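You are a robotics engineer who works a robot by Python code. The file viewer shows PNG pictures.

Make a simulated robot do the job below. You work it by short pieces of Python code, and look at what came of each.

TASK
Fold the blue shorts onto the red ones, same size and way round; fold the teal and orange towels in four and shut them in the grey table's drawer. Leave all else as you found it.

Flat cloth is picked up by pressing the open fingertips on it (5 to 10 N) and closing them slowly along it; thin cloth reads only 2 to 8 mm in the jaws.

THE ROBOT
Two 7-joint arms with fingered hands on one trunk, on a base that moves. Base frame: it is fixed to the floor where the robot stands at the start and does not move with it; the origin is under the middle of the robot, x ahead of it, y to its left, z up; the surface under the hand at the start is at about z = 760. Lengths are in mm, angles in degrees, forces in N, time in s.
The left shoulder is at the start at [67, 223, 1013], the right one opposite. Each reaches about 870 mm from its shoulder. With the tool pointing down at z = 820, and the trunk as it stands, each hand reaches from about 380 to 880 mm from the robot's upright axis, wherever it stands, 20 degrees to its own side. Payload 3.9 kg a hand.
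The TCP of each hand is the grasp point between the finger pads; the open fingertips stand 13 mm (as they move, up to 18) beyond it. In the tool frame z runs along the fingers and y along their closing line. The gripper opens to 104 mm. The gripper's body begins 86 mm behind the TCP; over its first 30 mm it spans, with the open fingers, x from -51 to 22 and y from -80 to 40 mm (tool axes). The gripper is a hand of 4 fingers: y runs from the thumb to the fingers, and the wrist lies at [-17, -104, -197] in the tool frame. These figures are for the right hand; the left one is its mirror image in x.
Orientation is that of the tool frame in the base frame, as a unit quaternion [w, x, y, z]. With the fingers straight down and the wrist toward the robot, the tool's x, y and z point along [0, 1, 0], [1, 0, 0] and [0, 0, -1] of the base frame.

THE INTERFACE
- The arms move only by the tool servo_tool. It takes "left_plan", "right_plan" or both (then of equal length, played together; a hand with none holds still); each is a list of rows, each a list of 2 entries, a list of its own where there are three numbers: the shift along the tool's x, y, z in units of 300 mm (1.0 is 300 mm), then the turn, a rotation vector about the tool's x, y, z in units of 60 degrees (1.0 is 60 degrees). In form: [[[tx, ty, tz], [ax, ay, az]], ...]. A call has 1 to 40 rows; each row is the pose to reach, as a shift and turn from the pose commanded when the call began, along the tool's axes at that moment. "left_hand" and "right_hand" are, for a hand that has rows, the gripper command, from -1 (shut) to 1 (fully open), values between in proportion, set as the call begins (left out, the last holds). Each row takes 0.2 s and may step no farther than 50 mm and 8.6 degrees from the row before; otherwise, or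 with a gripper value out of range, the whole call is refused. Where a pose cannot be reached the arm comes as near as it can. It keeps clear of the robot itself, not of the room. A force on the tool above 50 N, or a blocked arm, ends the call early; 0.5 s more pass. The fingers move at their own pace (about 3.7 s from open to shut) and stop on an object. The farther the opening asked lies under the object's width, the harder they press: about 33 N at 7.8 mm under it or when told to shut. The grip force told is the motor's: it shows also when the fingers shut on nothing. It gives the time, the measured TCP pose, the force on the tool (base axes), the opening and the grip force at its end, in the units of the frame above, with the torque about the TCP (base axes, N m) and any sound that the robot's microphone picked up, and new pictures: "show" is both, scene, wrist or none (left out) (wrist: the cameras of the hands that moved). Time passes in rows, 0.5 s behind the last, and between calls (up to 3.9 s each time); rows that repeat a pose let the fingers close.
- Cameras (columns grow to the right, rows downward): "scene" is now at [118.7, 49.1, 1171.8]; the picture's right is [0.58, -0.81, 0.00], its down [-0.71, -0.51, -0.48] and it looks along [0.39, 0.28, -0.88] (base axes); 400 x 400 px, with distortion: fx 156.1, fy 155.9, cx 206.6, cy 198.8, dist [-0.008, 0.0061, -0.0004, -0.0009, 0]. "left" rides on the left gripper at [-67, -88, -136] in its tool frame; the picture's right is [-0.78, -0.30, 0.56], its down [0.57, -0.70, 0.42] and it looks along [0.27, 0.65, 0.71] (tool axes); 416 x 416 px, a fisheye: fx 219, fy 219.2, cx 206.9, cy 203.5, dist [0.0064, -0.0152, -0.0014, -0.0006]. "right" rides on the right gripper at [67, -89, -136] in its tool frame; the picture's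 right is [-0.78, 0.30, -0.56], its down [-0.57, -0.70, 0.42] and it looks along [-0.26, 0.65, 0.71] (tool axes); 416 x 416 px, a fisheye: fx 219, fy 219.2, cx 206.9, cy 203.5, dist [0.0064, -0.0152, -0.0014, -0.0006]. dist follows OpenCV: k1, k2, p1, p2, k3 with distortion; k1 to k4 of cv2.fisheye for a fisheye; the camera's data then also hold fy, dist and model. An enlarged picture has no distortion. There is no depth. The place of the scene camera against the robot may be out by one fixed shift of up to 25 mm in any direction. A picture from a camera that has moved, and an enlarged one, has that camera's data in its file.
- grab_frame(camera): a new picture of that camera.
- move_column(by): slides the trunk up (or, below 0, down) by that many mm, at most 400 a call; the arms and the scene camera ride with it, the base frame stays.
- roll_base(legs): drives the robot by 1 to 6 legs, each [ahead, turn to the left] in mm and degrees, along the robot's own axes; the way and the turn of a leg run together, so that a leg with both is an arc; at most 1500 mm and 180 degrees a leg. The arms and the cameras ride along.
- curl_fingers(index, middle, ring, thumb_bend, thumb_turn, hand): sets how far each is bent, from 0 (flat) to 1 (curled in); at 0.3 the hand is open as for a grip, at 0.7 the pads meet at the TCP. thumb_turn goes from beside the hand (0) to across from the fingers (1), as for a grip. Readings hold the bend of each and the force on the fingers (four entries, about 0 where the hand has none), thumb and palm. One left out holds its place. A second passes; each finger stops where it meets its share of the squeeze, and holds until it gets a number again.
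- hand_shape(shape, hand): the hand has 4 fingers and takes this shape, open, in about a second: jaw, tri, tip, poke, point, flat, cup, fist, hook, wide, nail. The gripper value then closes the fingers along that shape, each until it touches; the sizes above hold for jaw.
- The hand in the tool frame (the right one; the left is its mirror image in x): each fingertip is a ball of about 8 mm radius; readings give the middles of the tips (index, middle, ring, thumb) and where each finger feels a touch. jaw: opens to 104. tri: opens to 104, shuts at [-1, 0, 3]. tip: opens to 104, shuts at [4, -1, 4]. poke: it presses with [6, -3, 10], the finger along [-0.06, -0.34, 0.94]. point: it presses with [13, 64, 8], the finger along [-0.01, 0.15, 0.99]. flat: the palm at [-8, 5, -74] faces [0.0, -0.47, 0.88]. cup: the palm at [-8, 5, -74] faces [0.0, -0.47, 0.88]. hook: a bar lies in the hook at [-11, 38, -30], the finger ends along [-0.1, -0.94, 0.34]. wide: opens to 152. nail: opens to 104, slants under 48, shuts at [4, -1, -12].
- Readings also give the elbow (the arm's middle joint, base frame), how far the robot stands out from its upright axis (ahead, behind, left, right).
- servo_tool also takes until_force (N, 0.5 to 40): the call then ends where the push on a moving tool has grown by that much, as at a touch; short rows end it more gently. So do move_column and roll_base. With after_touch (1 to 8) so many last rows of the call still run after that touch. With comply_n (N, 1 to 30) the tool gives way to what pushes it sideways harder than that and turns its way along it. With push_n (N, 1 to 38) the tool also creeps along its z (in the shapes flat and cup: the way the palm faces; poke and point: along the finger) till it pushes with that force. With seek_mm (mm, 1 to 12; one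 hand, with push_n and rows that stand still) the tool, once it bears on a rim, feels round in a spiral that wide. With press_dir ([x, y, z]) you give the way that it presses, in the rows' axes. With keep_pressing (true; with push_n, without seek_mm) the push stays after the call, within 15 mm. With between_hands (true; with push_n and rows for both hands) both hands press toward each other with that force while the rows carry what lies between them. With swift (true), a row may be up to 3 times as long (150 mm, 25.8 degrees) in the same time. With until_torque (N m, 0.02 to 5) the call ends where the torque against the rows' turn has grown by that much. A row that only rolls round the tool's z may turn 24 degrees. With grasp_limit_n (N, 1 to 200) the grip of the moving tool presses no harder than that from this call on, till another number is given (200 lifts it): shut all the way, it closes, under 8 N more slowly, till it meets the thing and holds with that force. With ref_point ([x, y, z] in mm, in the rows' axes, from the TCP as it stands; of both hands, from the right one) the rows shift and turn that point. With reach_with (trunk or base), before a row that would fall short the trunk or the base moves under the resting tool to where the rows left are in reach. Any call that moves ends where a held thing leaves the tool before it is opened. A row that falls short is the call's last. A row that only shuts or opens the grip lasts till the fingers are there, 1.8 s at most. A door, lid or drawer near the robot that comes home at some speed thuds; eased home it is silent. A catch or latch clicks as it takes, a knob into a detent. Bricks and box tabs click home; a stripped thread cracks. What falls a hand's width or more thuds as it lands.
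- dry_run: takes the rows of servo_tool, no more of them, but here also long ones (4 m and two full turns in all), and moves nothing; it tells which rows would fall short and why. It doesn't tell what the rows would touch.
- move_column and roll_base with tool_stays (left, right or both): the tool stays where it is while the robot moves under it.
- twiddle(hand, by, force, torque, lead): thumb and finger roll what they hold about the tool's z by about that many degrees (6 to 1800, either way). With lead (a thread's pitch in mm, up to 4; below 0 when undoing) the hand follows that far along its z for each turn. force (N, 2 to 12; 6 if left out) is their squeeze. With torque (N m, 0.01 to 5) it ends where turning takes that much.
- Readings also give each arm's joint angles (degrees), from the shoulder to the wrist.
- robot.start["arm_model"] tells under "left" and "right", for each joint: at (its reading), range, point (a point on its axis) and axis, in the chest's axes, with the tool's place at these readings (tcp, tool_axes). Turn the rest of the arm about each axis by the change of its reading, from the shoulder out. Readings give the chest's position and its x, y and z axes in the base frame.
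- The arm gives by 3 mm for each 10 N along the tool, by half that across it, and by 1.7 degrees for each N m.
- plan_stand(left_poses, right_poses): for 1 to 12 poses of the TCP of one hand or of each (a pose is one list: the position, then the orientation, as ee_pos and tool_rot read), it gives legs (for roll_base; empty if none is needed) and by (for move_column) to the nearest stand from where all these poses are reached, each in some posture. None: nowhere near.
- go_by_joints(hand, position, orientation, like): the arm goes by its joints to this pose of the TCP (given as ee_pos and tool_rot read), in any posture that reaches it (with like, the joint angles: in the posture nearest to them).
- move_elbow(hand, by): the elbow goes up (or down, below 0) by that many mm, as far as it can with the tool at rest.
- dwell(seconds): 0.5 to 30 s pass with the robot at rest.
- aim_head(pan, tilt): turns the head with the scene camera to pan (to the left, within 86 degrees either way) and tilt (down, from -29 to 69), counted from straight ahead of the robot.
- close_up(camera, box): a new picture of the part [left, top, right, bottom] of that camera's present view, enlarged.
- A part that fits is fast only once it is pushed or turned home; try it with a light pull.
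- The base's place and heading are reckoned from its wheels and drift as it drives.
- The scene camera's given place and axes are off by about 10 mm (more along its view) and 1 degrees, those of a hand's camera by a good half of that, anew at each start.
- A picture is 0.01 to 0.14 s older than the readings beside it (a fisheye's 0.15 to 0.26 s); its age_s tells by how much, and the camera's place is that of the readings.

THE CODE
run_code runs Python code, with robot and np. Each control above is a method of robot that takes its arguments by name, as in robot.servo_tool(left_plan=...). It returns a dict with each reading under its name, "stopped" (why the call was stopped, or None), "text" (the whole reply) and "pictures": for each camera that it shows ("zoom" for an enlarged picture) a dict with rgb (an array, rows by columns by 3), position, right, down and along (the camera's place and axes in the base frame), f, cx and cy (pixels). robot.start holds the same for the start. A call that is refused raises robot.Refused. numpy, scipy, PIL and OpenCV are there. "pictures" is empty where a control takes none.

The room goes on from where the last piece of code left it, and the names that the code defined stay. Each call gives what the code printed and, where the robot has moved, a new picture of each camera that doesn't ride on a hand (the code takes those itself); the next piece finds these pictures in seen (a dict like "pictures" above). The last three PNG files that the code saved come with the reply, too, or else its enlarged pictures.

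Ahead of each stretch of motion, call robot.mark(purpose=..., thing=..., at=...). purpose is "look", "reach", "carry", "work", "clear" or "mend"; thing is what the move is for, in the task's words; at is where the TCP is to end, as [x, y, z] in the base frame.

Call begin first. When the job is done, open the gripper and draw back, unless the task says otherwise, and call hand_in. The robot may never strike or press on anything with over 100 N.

Request:
begin()

```text
The code runs in /workdir/runs/start0.
time: 0.0
left_ee_pos: [452.8, 409.0, 953.8]
left_tool_rot: [0.0, 0.708, 0.706, 0.003]
left_contact_force: [0.0, 0.0, 0.0]
left_ft_torque: [0.0, 0.0, 0.0]
left_opening: 103.6
left_grasp_force: 0.0
left_shape: jaw
left_bend: [0.3, 0.3, 0.3, 0.3, 0.98]
left_finger forces: [0.0, 0.1, 0.1, 0.0, 0.1, 0.0]
left_fingertips: [[-12.2, 59.0, 2.7], [10.9, 60.6, 3.3], [35.2, 60.7, 0.4], [-0.2, -59.4, 0.2]]
left_joint angles: [-8.1, 73.8, 37.2, 130.8, 76.9, -90.1, 27.9]
left_elbow: [70.0, 505.8, 948.2]
right_ee_pos: [602.8, -31.7, 901.4]
right_tool_rot: [0.004, 0.707, 0.708, -0.001]
right_contact_force: [0.0, 0.0, 0.0]
right_ft_torque: [0.0, 0.0, 0.0]
right_opening: 103.7
right_grasp_force: 0.0
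right_shape: jaw
right_bend: [0.3, 0.3, 0.3, 0.3, 0.98]
right_finger forces: [0.0, 0.0, 0.1, 0.0, 0.0, 0.0]
right_fingertips: [[12.0, 59.2, 3.5], [-11.0, 59.9, 3.8], [-35.2, 58.7, 0.0], [0.2, -59.5, 0.6]]
right_joint angles: [81.6, 49.6, -57.4, 92.6, -118.9, 84.0, -122.4]
right_elbow: [347.1, -351.9, 1048.0]
trunk travel left (down, up): [-466.0, 474.0]
robot x, y, heading: [-0.3, 0.0, 0.2]
stands out: [680.0, 240.0, 580.0, 420.0]
chest position: [0.2, 0.1, 1013.0]
chest axes: [[1.0, 0.0, -0.0002], [0.0, 1.0, -0.0001], [0.0002, 0.0001, 1.0]]
head pan, tilt: [35.5, 61.4]
at 0 s; pictures: scene
```

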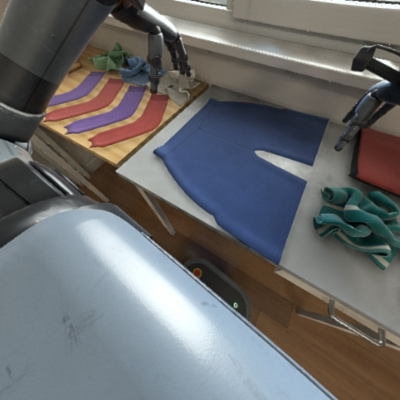

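```python
import json
from PIL import Image
print(robot.start.keys())
for k,v in robot.start.items():
    if k!='pictures' and k!='text': print(k, v)
for c,p in robot.start['pictures'].items():
    print(c,{k:v for k,v in p.items() if k!='rgb'})
def sv(p,name,s=2):
    im=Image.fromarray(np.asarray(p['rgb']).astype(np.uint8)); im=im.resize((int(im.width*s),int(im.height*s)),Image.LANCZOS); im.save(name)
for c in ['scene','left','right']:
    r=robot.grab_frame(camera=c); p=r['pictures'][c]; sv(p,c+'.png'); print({k:v for k,v in p.items() if k!='rgb'})
```

```text
dict_keys(['stopped', 'text', 'time', 'left_ee_pos', 'left_tool_rot', 'left_contact_force', 'left_ft_torque', 'left_opening', 'left_grasp_force', 'left_shape', 'left_bend', 'left_finger forces', 'left_fingertips', 'left_joint angles', 'left_elbow', 'right_ee_pos', 'right_tool_rot', 'right_contact_force', 'right_ft_torque', 'right_opening', 'right_grasp_force', 'right_shape', 'right_bend', 'right_finger forces', 'right_fingertips', 'right_joint angles', 'right_elbow', 'trunk travel left (down, up)', 'robot x, y, heading', 'stands out', 'chest position', 'chest axes', 'head pan, tilt', 'pictures', 'arm_model'])
stopped None
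time 0.0
left_ee_pos [452.8, 409.0, 953.8]
left_tool_rot [0.0, 0.708, 0.706, 0.003]
left_contact_force [0.0, 0.0, 0.0]
left_ft_torque [0.0, 0.0, 0.0]
left_opening 103.6
left_grasp_force 0.0
left_shape jaw
left_bend [0.3, 0.3, 0.3, 0.3, 0.98]
left_finger forces [0.0, 0.1, 0.1, 0.0, 0.1, 0.0]
left_fingertips [[-12.2, 59.0, 2.7], [10.9, 60.6, 3.3], [35.2, 60.7, 0.4], [-0.2, -59.4, 0.2]]
left_joint angles [-8.1, 73.8, 37.2, 130.8, 76.9, -90.1, 27.9]
left_elbow [70.0, 505.8, 948.2]
right_ee_pos [602.8, -31.7, 901.4]
right_tool_rot [0.004, 0.707, 0.708, -0.001]
right_contact_force [0.0, 0.0, 0.0]
right_ft_torque [0.0, 0.0, 0.0]
right_opening 103.7
right_grasp_force 0.0
right_shape jaw
right_bend [0.3, 0.3, 0.3, 0.3, 0.98]
right_finger forces [0.0, 0.0, 0.1, 0.0, 0.0, 0.0]
right_fingertips [[12.0, 59.2, 3.5], [-11.0, 59.9, 3.8], [-35.2, 58.7, 0.0], [0.2, -59.5, 0.6]]
right_joint angles [81.6, 49.6, -57.4, 92.6, -118.9, 84.0, -122.4]
right_elbow [347.1, -351.9, 1048.0]
trunk travel left (down, up) [-466.0, 474.0]
robot x, y, heading [-0.3, 0.0, 0.2]
stands out [680.0, 240.0, 580.0, 420.0]
chest position [0.2, 0.1, 1013.0]
chest axes [[1.0, 0.0, -0.0002], [0.0, 1.0, -0.0001], [0.0002, 0.0001, 1.0]]
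head pan, tilt [35.5, 61.4]
arm_model {'left': {'at': [-8.1, 73.76, 37.17, 130.76, 76.87, -90.07, 27.85], 'range': [[-66.0, 170.0], [-23.0, 147.0], [-147.0, 147.0], [2.0, 144.0], [-164.0, 164.0], [-115.0, 115.0], [-172.0, 172.0]], 'point': [[69.8, 153.4, 0.1], [66.9, 222.9, 0.3], [60.2, 306.0, -23.5], [70.1, 506.1, -65.1], [161.7, 480.3, -3.9], [347.4, 425.2, 137.4], [380.7, 425.3, 93.6]], 'axis': [[0.0, -0.9553, -0.2956], [0.99, 0.0417, -0.1345], [0.0776, -0.9585, 0.2743], [0.5046, -0.1995, -0.84], [-0.7019, 0.4717, -0.5337], [-0.375, -0.8818, -0.2862], [-0.6047, -0.0013, 0.7965]], 'slides': [False, False, False, False, False, False, False], 'tcp': [452.5, 408.9, -58.9], 'tool_axes': [[0.0032, 1.0, 0.0041], [1.0, -0.0032, 0.0036], [0.0036, 0.0041, -1.0]]}, 'right': {'at': [81.56, 49.59, -57.39, 92.63, -118.89, 83.97, -122.45], 'range': [[-66.0, 170.0], [-23.0, 147.0], [-147.0, 147.0], [2.0, 144.0], [-164.0, 164.0], [-115.0, 115.0], [-172.0, 172.0]], 'point': [[69.8, -153.7, 0.1], [90.2, -218.0, 16.8], [162.6, -265.6, 20.3], [347.3, -352.3, 35.4], [426.0, -275.7, 62.4], [497.3, -47.8, 85.0], [530.6, -48.0, 41.2]], 'axis': [[0.0, -0.9554, 0.2954], [-0.1466, -0.2922, -0.9451], [0.8352, -0.5485, 0.04], [-0.1622, -0.1761, 0.9709], [0.4866, 0.8417, 0.2339], [-0.6733, 0.532, -0.5135], [0.6048, -0.0034, -0.7964]], 'slides': [False, False, False, False, False, False, False], 'tcp': [602.4, -32.0, -111.2], 'tool_axes': [[-0.0022, 1.0, -0.0059], [1.0, 0.0022, 0.0037], [0.0037, -0.0059, -1.0]]}}
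scene {'position': array([ 118.7,   49.1, 1171.8]), 'right': array([ 0.5814, -0.8136,  0.    ]), 'down': array([-0.7145, -0.5105, -0.4783]), 'along': array([ 0.3892,  0.2781, -0.8782]), 'f': 156.1, 'cx': 206.6, 'cy': 198.8, 'fy': 155.9, 'dist': array([-0.008 ,  0.0061, -0.0004, -0.0009,  0.    ]), 'model': 'radial', 'age_s': 0.042}
right {'position': array([ 513.2,   35.1, 1037.4]), 'right': array([ 0.2977, -0.7717,  0.562 ]), 'down': array([-0.6991, -0.5772, -0.4221]), 'along': array([ 0.6501, -0.2672, -0.7114]), 'f': 219.0, 'cx': 206.9, 'cy': 203.5, 'fy': 219.2, 'dist': array([ 0.0064, -0.0152, -0.0014, -0.0006]), 'model': 'fisheye', 'age_s': 0.185}
left {'position': array([ 364.5,  341. , 1088.4]), 'right': array([-0.2975, -0.7728, -0.5606]), 'down': array([-0.6994,  0.5762, -0.4229]), 'along': array([ 0.6498,  0.2663, -0.7119]), 'f': 219.0, 'cx': 206.9, 'cy': 203.5, 'fy': 219.2, 'dist': array([ 0.0064, -0.0152, -0.0014, -0.0006]), 'model': 'fisheye', 'age_s': 0.196}
{'position': array([ 118.7,   49.1, 1171.8]), 'right': array([ 0.5814, -0.8136,  0.    ]), 'down': array([-0.7145, -0.5105, -0.4783]), 'along': array([ 0.3892,  0.2781, -0.8782]), 'f': 156.1, 'cx': 206.6, 'cy': 198.8, 'fy': 155.9, 'dist': array([-0.008 ,  0.0061, -0.0004, -0.0009,  0.    ]), 'model': 'radial', 'age_s': 0.042}
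{'position': array([ 364.5,  341. , 1088.4]), 'right': array([-0.2975, -0.7728, -0.5606]), 'down': array([-0.6994,  0.5762, -0.4229]), 'along': array([ 0.6498,  0.2663, -0.7119]), 'f': 219.0, 'cx': 206.9, 'cy': 203.5, 'fy': 219.2, 'dist': array([ 0.0064, -0.0152, -0.0014, -0.0006]), 'model': 'fisheye', 'age_s': 0.196}
{'position': array([ 513.2,   35.1, 1037.4]), 'right': array([ 0.2977, -0.7717,  0.562 ]), 'down': array([-0.6991, -0.5772, -0.4221]), 'along': array([ 0.6501, -0.2672, -0.7114]), 'f': 219.0, 'cx': 206.9, 'cy': 203.5, 'fy': 219.2, 'dist': array([ 0.0064, -0.0152, -0.0014, -0.0006]), 'model': 'fisheye', 'age_s': 0.185}
at 0 s; pictures: scene.png, left.png, right.png
```

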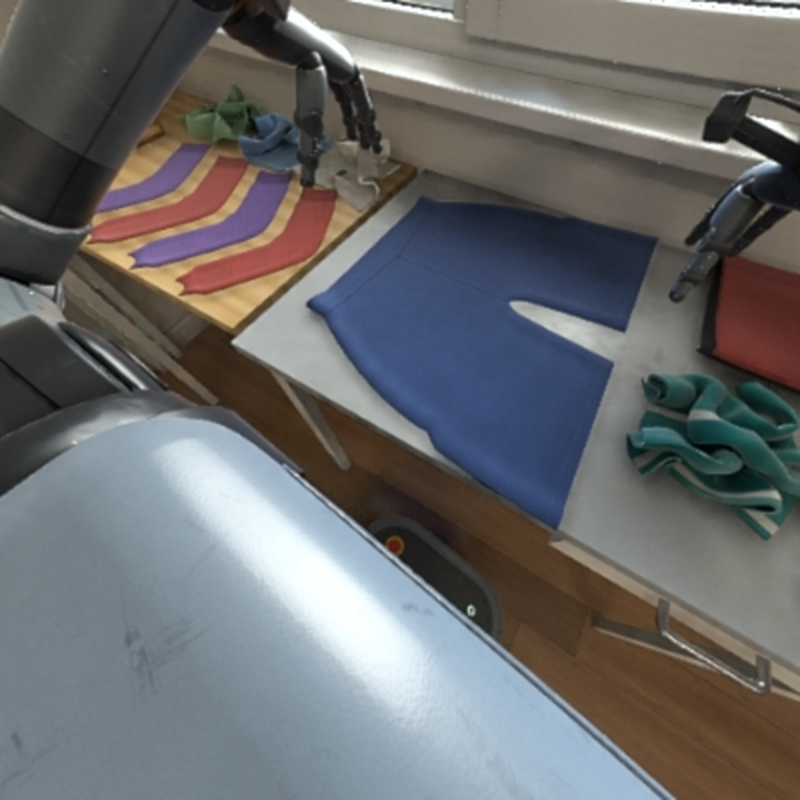

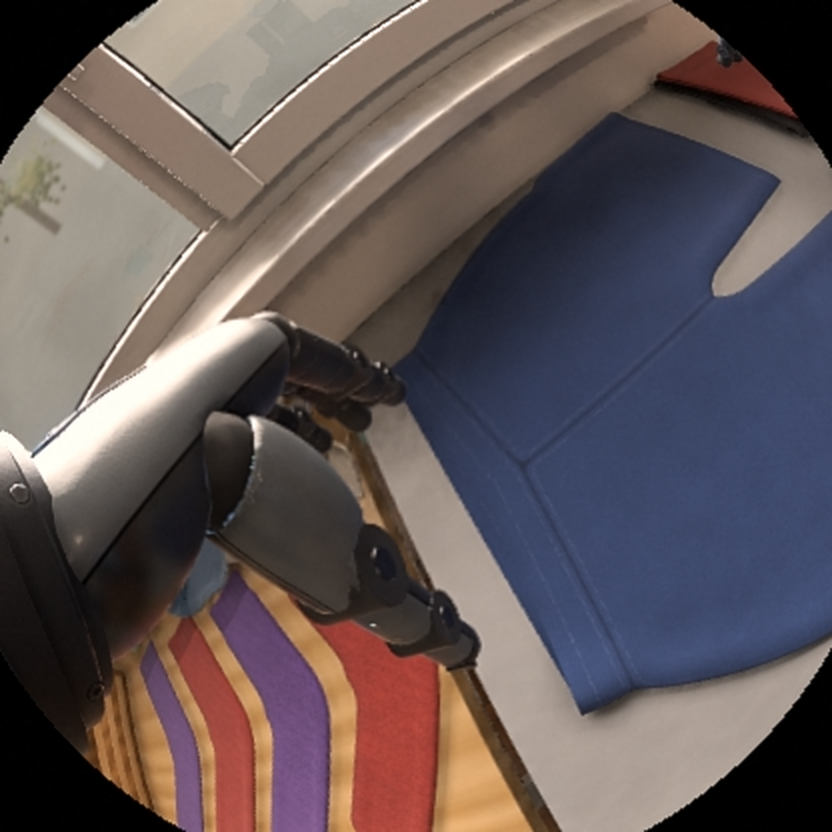

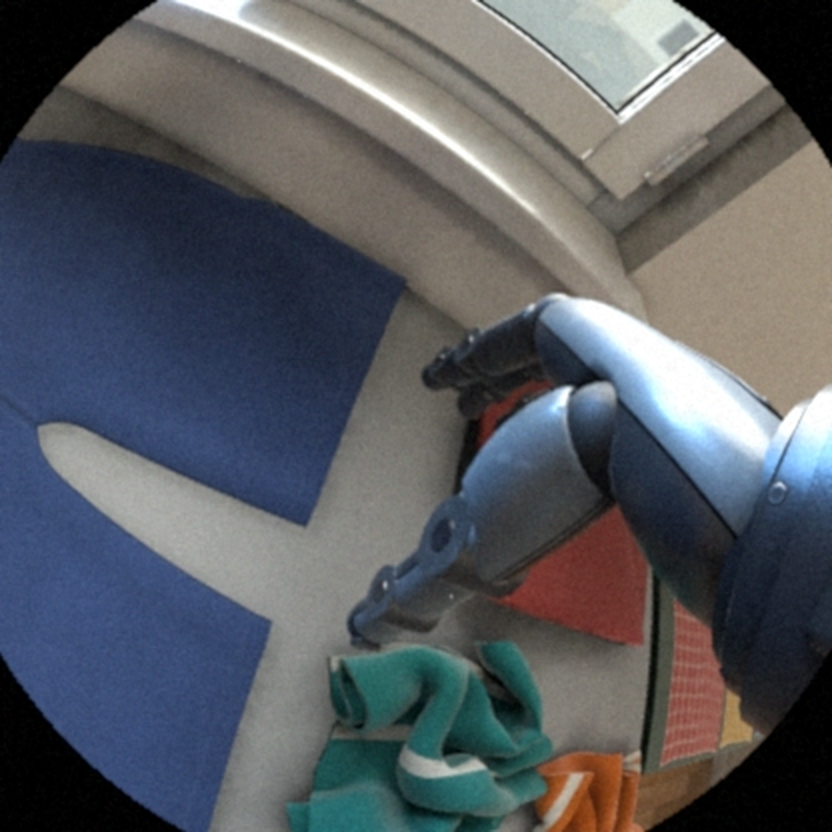

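```python
P0={c:robot.grab_frame(camera=c)['pictures'][c] for c in ['scene','left','right']}
robot.mark(purpose='look',thing='grey table, towels and red shorts',at=[602.8,-31.7,901.4])
r=robot.aim_head(pan=-15,tilt=50); p=r['pictures']['scene']; P1=p; sv(p,'a.png',2.5); print({k:v for k,v in p.items() if k!='rgb'})
```

```text
{'position': array([ 149.5,  -26.5, 1190.6]), 'right': array([-2.592e-01, -9.658e-01,  1.000e-04]), 'down': array([-0.7395,  0.1984, -0.6433]), 'along': array([ 0.6213, -0.1669, -0.7656]), 'f': 156.1, 'cx': 206.6, 'cy': 198.8, 'fy': 155.9, 'dist': array([-0.008 ,  0.0061, -0.0004, -0.0009,  0.    ]), 'model': 'radial', 'age_s': 0.034}
at 2 s; pictures: scene, a.png
```

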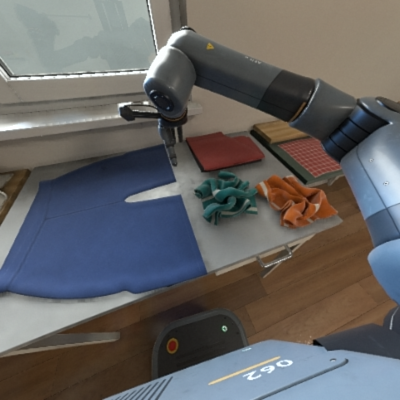

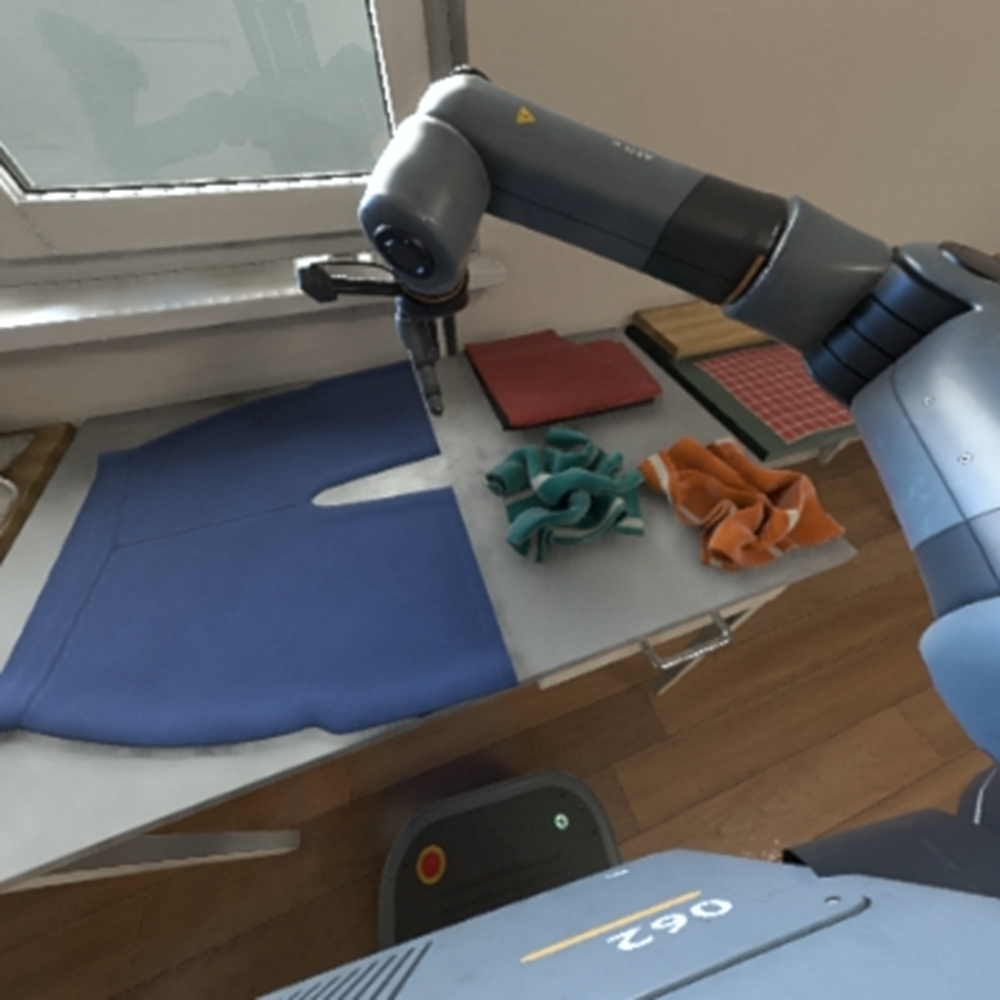

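```python
import cv2
def proj(p,X):
    X=np.asarray(X,float); d=X-np.asarray(p['position'])
    x=d@np.asarray(p['right']); y=d@np.asarray(p['down']); z=d@np.asarray(p['along'])
    fx=p['f']; fy=p.get('fy',fx); m=p.get('model',None); k=p.get('dist',None)
    if m=='fisheye':
        r=np.hypot(x,y); th=np.arctan2(r,z); thd=th*(1+k[0]*th**2+k[1]*th**4+k[2]*th**6+k[3]*th**8)
        s=thd/np.maximum(r,1e-9); u=fx*x*s+p['cx']; v=fy*y*s+p['cy']; ok=th<1.35
    else:
        ok=z>1; z=np.maximum(z,1e-6); a=x/z;b=y/z
        if k is not None and m is not None:
            r2=a*a+b*b; rad=1+k[0]*r2+k[1]*r2**2+k[4]*r2**3
            a,b=a*rad+2*k[2]*a*b+k[3]*(r2+2*a*a), b*rad+k[2]*(r2+2*b*b)+2*k[3]*a*b
            ok=ok&(r2<4.5)
        u=fx*a+p['cx']; v=fy*b+p['cy']
    return np.stack([np.where(ok,u,-1e4),np.where(ok,v,-1e4)],-1)
def ray(p,u,v):
    fx=p['f']; fy=p.get('fy',fx); m=p.get('model',None); k=p.get('dist',None)
    K=np.array([[fx,0,p['cx']],[0,fy,p['cy']],[0,0,1.]])
    if m=='fisheye':
        a=(u-p['cx'])/fx;b=(v-p['cy'])/fy; thd=np.hypot(a,b); th=thd
        for i in range(20): th=thd/(1+k[0]*th**2+k[1]*th**4+k[2]*th**6+k[3]*th**8)
        c=np.array([np.sin(th)*a/max(thd,1e-9),np.sin(th)*b/max(thd,1e-9),np.cos(th)])
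    elif m is not None:
        q=cv2.undistortPoints(np.array([[[u,v]]],float),K,np.asarray(k,float))[0,0]; c=np.array([q[0],q[1],1])
    else: c=np.array([(u-p['cx'])/fx,(v-p['cy'])/fy,1])
    d=c[0]*np.asarray(p['right'])+c[1]*np.asarray(p['down'])+c[2]*np.asarray(p['along'])
    return d/np.linalg.norm(d)
def hit(p,u,v,z=760):
    d=ray(p,u,v); o=np.asarray(p['position']); return o+d*(z-o[2])/d[2]
def tri(obs):
    A=np.zeros((3,3));b=np.zeros(3)
    for p,u,v in obs:
        d=ray(p,u,v);M=np.eye(3)-np.outer(d,d);A+=M;b+=M@np.asarray(p['position'])
    X=np.linalg.solve(A,b)
    return X,[float(np.linalg.norm(np.cross(X-np.asarray(p['position']),ray(p,u,v)))) for p,u,v in obs]
def top(p,name=None,x=(250,950),y=(-750,700),z=760,s=1.0,grid=100,gain=1.0):
    xs=np.arange(x[1],x[0],-1/s); ys=np.arange(y[1],y[0],-1/s)
    YY,XX=np.meshgrid(ys,xs); uv=proj(p,np.stack([XX,YY,np.full_like(XX,z)],-1)).astype(np.float32)
    im=cv2.remap(np.asarray(p['rgb']).astype(np.uint8),uv[...,0],uv[...,1],cv2.INTER_CUBIC)
    im=np.clip(im*float(gain),0,255).astype(np.uint8)
    if grid:
        ov=im.copy()
        for gx in range(int(np.ceil(x[0]/grid))*grid,int(x[1])+1,grid):
            r=int((x[1]-gx)*s); cv2.line(ov,(0,r),(im.shape[1],r),(255,255,0),1)
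        for gy in range(int(np.ceil(y[0]/grid))*grid,int(y[1])+1,grid):
            c=int((y[1]-gy)*s); cv2.line(ov,(c,0),(c,im.shape[0]),(255,255,0),1)
        im=cv2.addWeighted(im,0.7,ov,0.3,0)
        for gx in range(int(np.ceil(x[0]/grid))*grid,int(x[1])+1,grid):
            cv2.putText(im,str(gx),(2,int((x[1]-gx)*s)-2),0,0.4,(255,255,0),1)
        for gy in range(int(np.ceil(y[0]/grid))*grid,int(y[1])+1,grid):
            cv2.putText(im,str(gy),(int((y[1]-gy)*s)+2,12),0,0.4,(255,255,0),1)
    if name: Image.fromarray(im).save(name)
    return im
top(P1,'t1.png')
r=robot.close_up(camera='scene',box=[178,110,278,190]); Z1=r['pictures']['zoom']; print(Z1['rgb'].shape,{k:v for k,v in Z1.items() if k!='rgb'}); sv(Z1,'z1.png',2)
r=robot.close_up(camera='scene',box=[185,160,350,290]); Z2=r['pictures']['zoom']; sv(Z2,'z2.png',2)
```

```text
(400, 400, 3) {'position': array([ 149.5,  -26.5, 1190.6]), 'right': array([-2.592e-01, -9.658e-01,  1.000e-04]), 'down': array([-0.7395,  0.1984, -0.6433]), 'along': array([ 0.6213, -0.1669, -0.7656]), 'f': 622.7, 'cx': 114.1, 'cy': 395.2, 'age_s': 0.034}
at 2 s; pictures: t1.png, z1.png, z2.png
```

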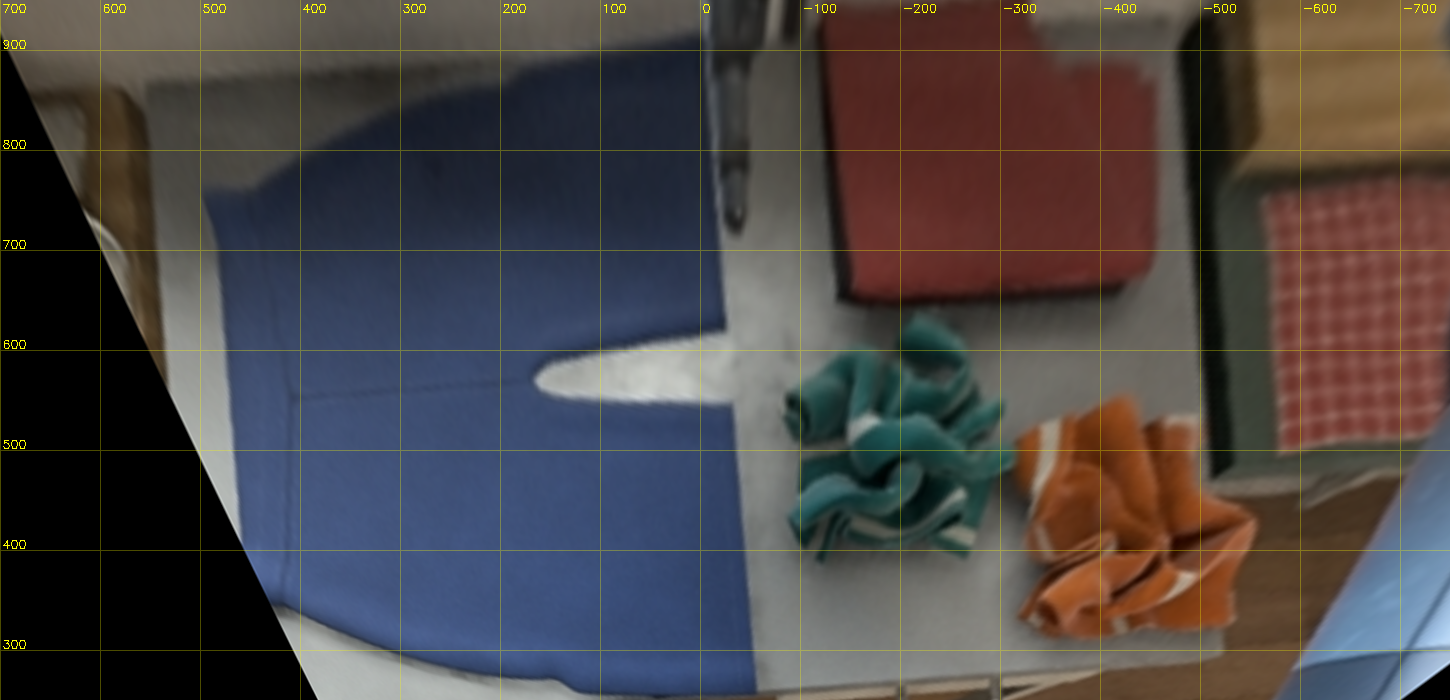

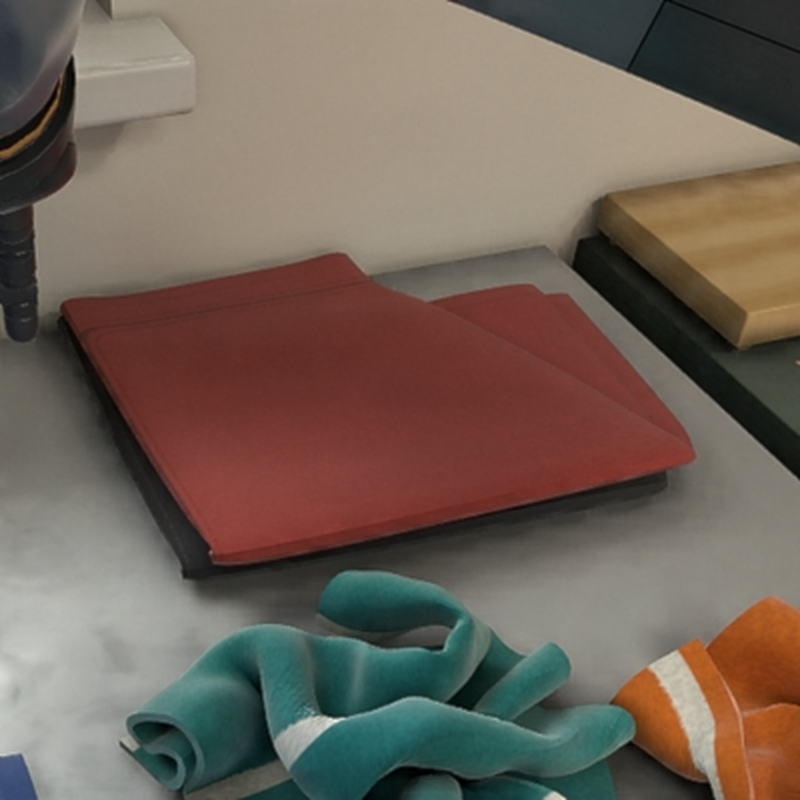

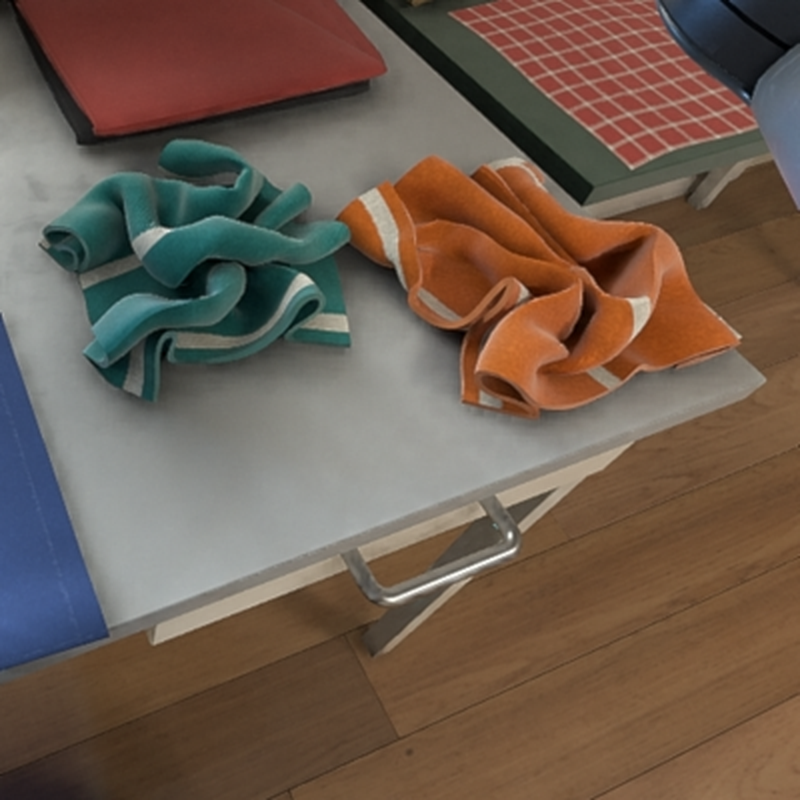

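```python
import time
def cu(cam,box):
    return robot.close_up(camera=cam,box=[float(b) for b in box])['pictures']['zoom']
def mosaic(cam,name=None,x=(200,950),y=(-600,600),z=760,s=1.2,grid=100,tile=100,gain=1.0,ret=False):
    base=robot.grab_frame(camera=cam)['pictures'][cam]
    xs=np.arange(x[1],x[0],-1/s); ys=np.arange(y[1],y[0],-1/s)
    YY,XX=np.meshgrid(ys,xs); X=np.stack([XX,YY,np.full_like(XX,z)],-1)
    uv=proj(base,X); W=base['rgb'].shape[1]
    ok=(uv[...,0]>=0)&(uv[...,0]<W)&(uv[...,1]>=0)&(uv[...,1]<W)
    u0,u1=uv[ok][:,0].min(),uv[ok][:,0].max(); v0,v1=uv[ok][:,1].min(),uv[ok][:,1].max()
    out=top(base,None,x,y,z,s,0); zs=[]
    st=tile*0.9
    for a in np.arange(u0,u1,st):
        for b in np.arange(v0,v1,st):
            m=ok&(uv[...,0]>=a-1)&(uv[...,0]<a+st+1)&(uv[...,1]>=b-1)&(uv[...,1]<b+st+1)
            if m.sum()<50: continue
            l=min(max(a-tile*0.05,0),W-tile); t=min(max(b-tile*0.05,0),W-tile)
            zz=cu(cam,[l,t,l+tile,t+tile]); zs.append(zz)
            q=proj(zz,X).astype(np.float32); H_,W_=zz['rgb'].shape[:2]
            m&=(q[...,0]>=0)&(q[...,0]<W_-1)&(q[...,1]>=0)&(q[...,1]<H_-1)
            im=cv2.remap(np.asarray(zz['rgb']).astype(np.uint8),q[...,0],q[...,1],cv2.INTER_LINEAR); out[m]=im[m]
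    raw=out.copy()
    im=np.clip(out*float(gain),0,255).astype(np.uint8)
    if grid:
        ov=im.copy()
        gxs=range(int(np.ceil(x[0]/grid))*grid,int(x[1])+1,grid); gys=range(int(np.ceil(y[0]/grid))*grid,int(y[1])+1,grid)
        for gx in gxs: r=int((x[1]-gx)*s); cv2.line(ov,(0,r),(im.shape[1],r),(255,255,0),1)
        for gy in gys: c=int((y[1]-gy)*s); cv2.line(ov,(c,0),(c,im.shape[0]),(255,255,0),1)
        im=cv2.addWeighted(im,0.75,ov,0.25,0)
        for gx in gxs: cv2.putText(im,str(gx),(2,int((x[1]-gx)*s)-2),0,0.4,(255,255,0),1)
        for gy in gys: cv2.putText(im,str(gy),(int((y[1]-gy)*s)+2,12),0,0.4,(255,255,0),1)
    if name: Image.fromarray(im).save(name)
    return raw,zs,base
t=time.time()
M1=mosaic('scene','m1.png',x=(180,1000),y=(-620,620),gain=1.2); print(time.time()-t)
top(P0['scene'],'t0.png',x=(180,1000),y=(-620,720),s=1.1,gain=1.2)
a=top(P0['left'],None,x=(180,1000),y=(-620,720),s=0.8,gain=1.2); b=top(P0['right'],None,x=(180,1000),y=(-620,720),s=0.8,gain=1.2)
Image.fromarray(np.vstack([a,b])).save('t2.png')
```

```text
5.0385332107543945
at 2 s; pictures: m1.png, t0.png, t2.png
```

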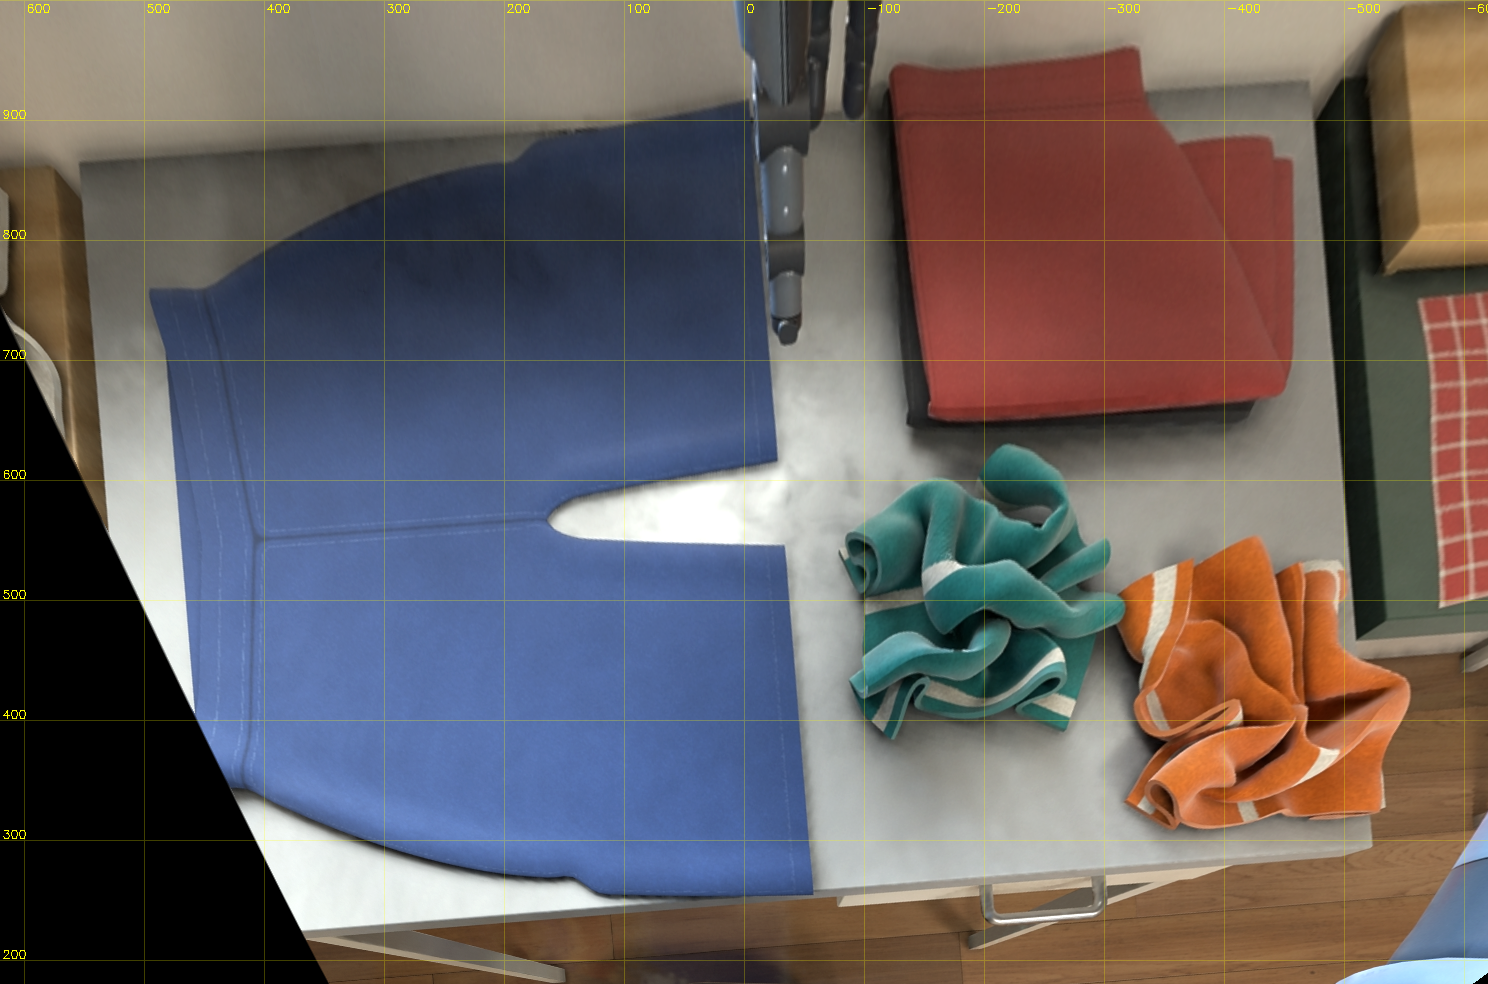

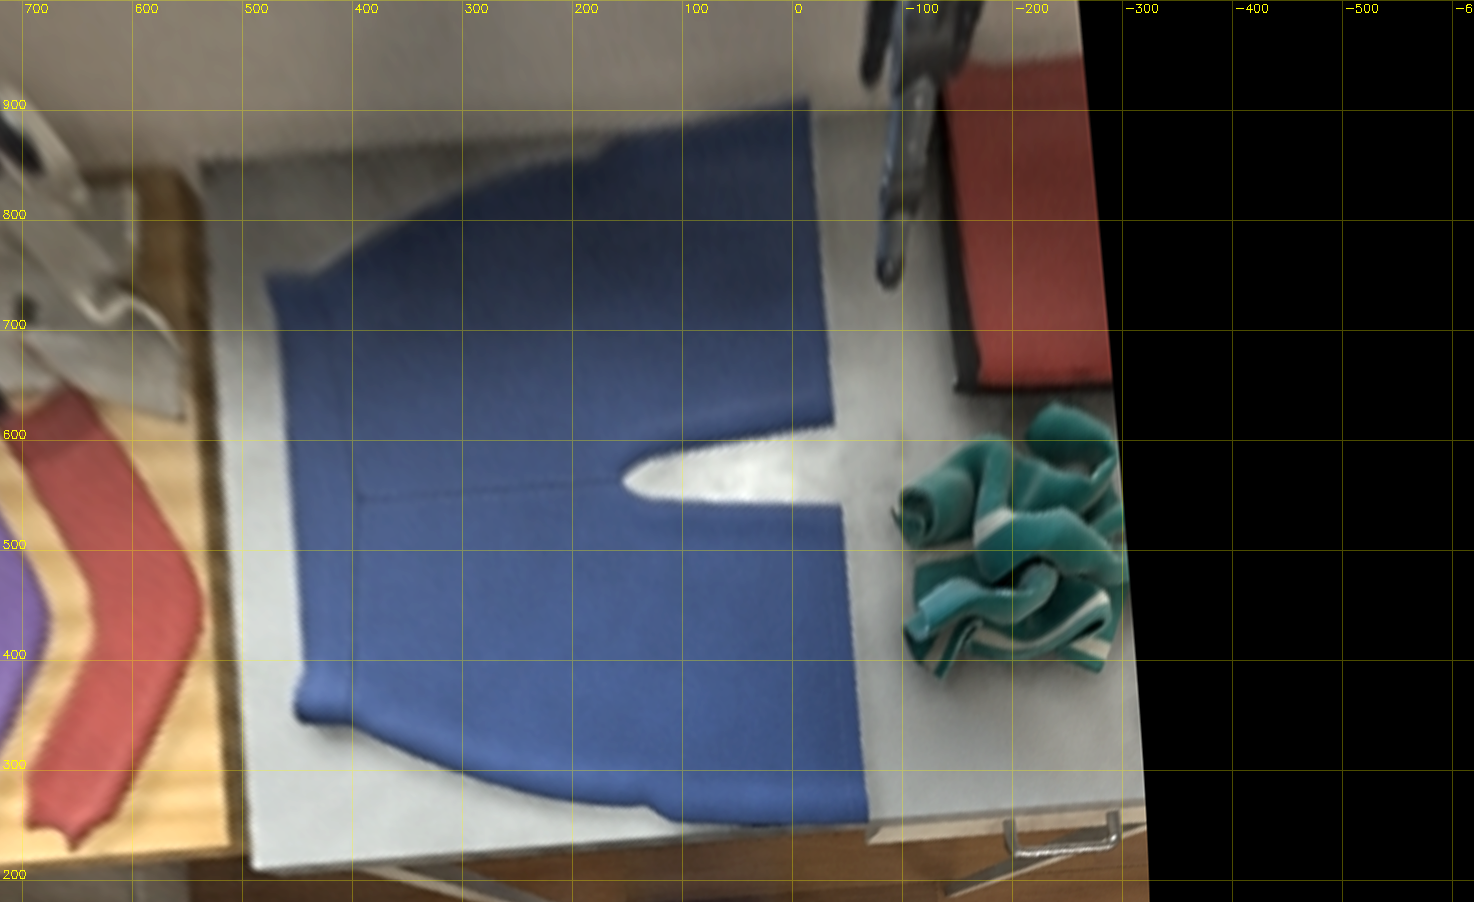

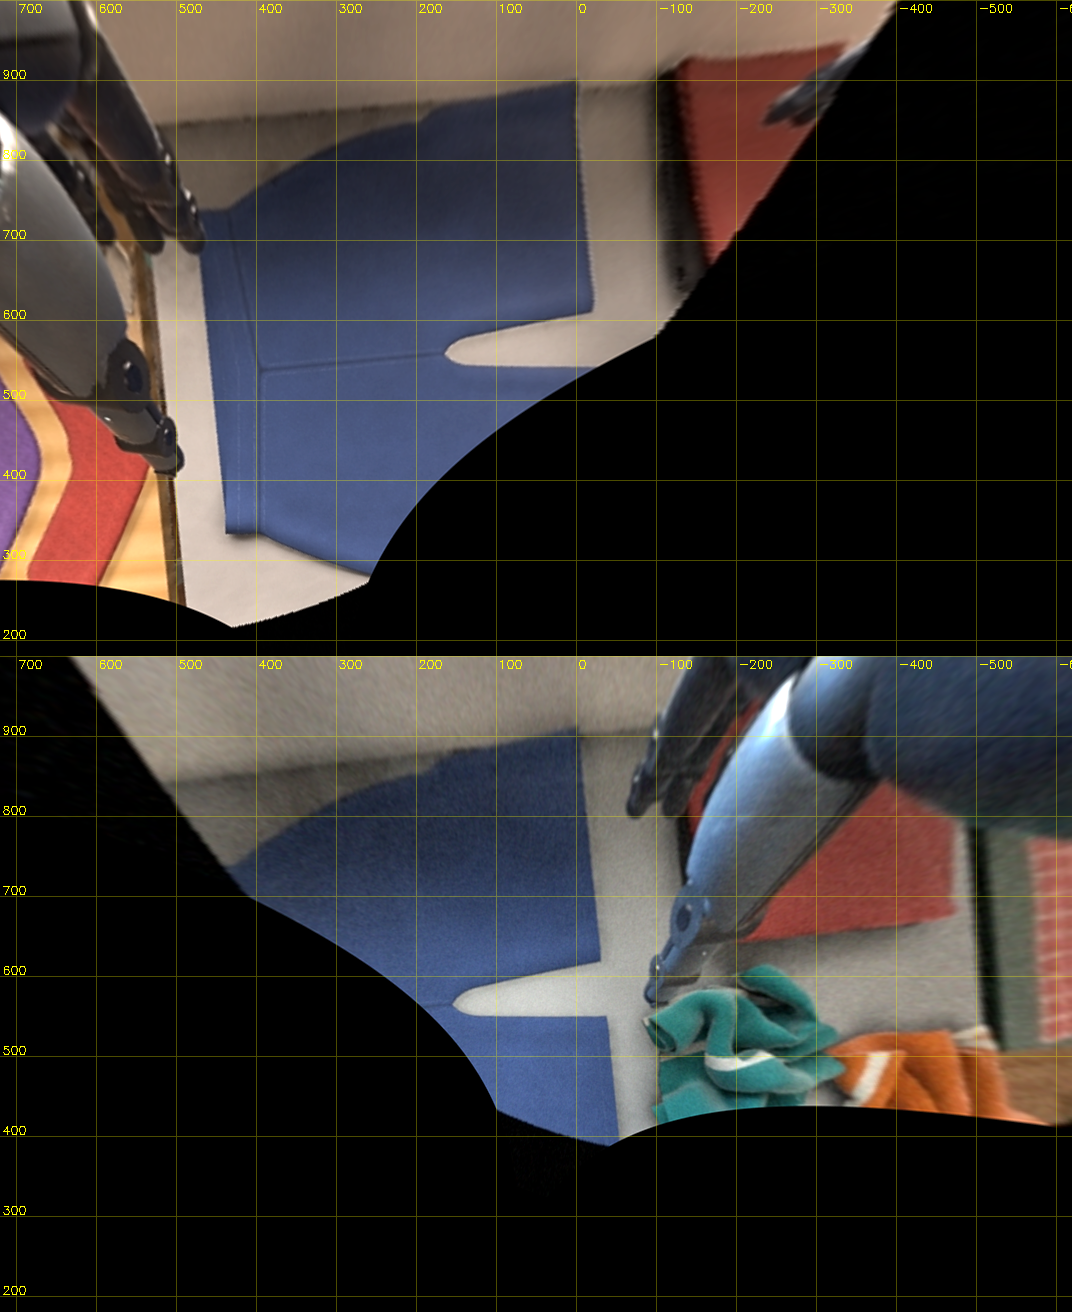

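```python
def tile(ps,name,n=2,s=1.6,gain=1.0):
    ims=[cv2.resize(np.clip(np.asarray(p['rgb'])*gain,0,255).astype(np.uint8),(int(400*s),int(400*s)),interpolation=cv2.INTER_CUBIC) for p in ps]
    while len(ims)%n: ims.append(np.zeros_like(ims[0]))
    Image.fromarray(np.vstack([np.hstack(ims[i:i+n]) for i in range(0,len(ims),n)])).save(name)
def box(cam_p,X,w):
    u,v=proj(cam_p,X); W=cam_p['rgb'].shape[1]
    l=min(max(u-w/2,0),W-w); t=min(max(v-w/2,0),W-w); return [l,t,l+w,t+w]
A=[cu('scene',box(P1,X,w)) for X,w in [([750,470,765],60),([880,20,765],60),([780,-140,780],60),([750,-420,780],60)]]
tile(A,'a.png',gain=1.4)
B=[cu('left',box(P0['left'],X,w)) for X,w in [([350,430,765],80),([740,440,765],80),([780,-140,780],80),([880,100,765],110)]]
tile(B,'b.png',gain=1.4)
C=[cu('right',box(P0['right'],X,w)) for X,w in [([880,0,765],90),([600,-30,765],90),([660,-350,780],110),([500,-200,780],160)]]
tile(C,'c.png',gain=1.4)
```

```text
at 2 s; pictures: a.png, b.png, c.png
```

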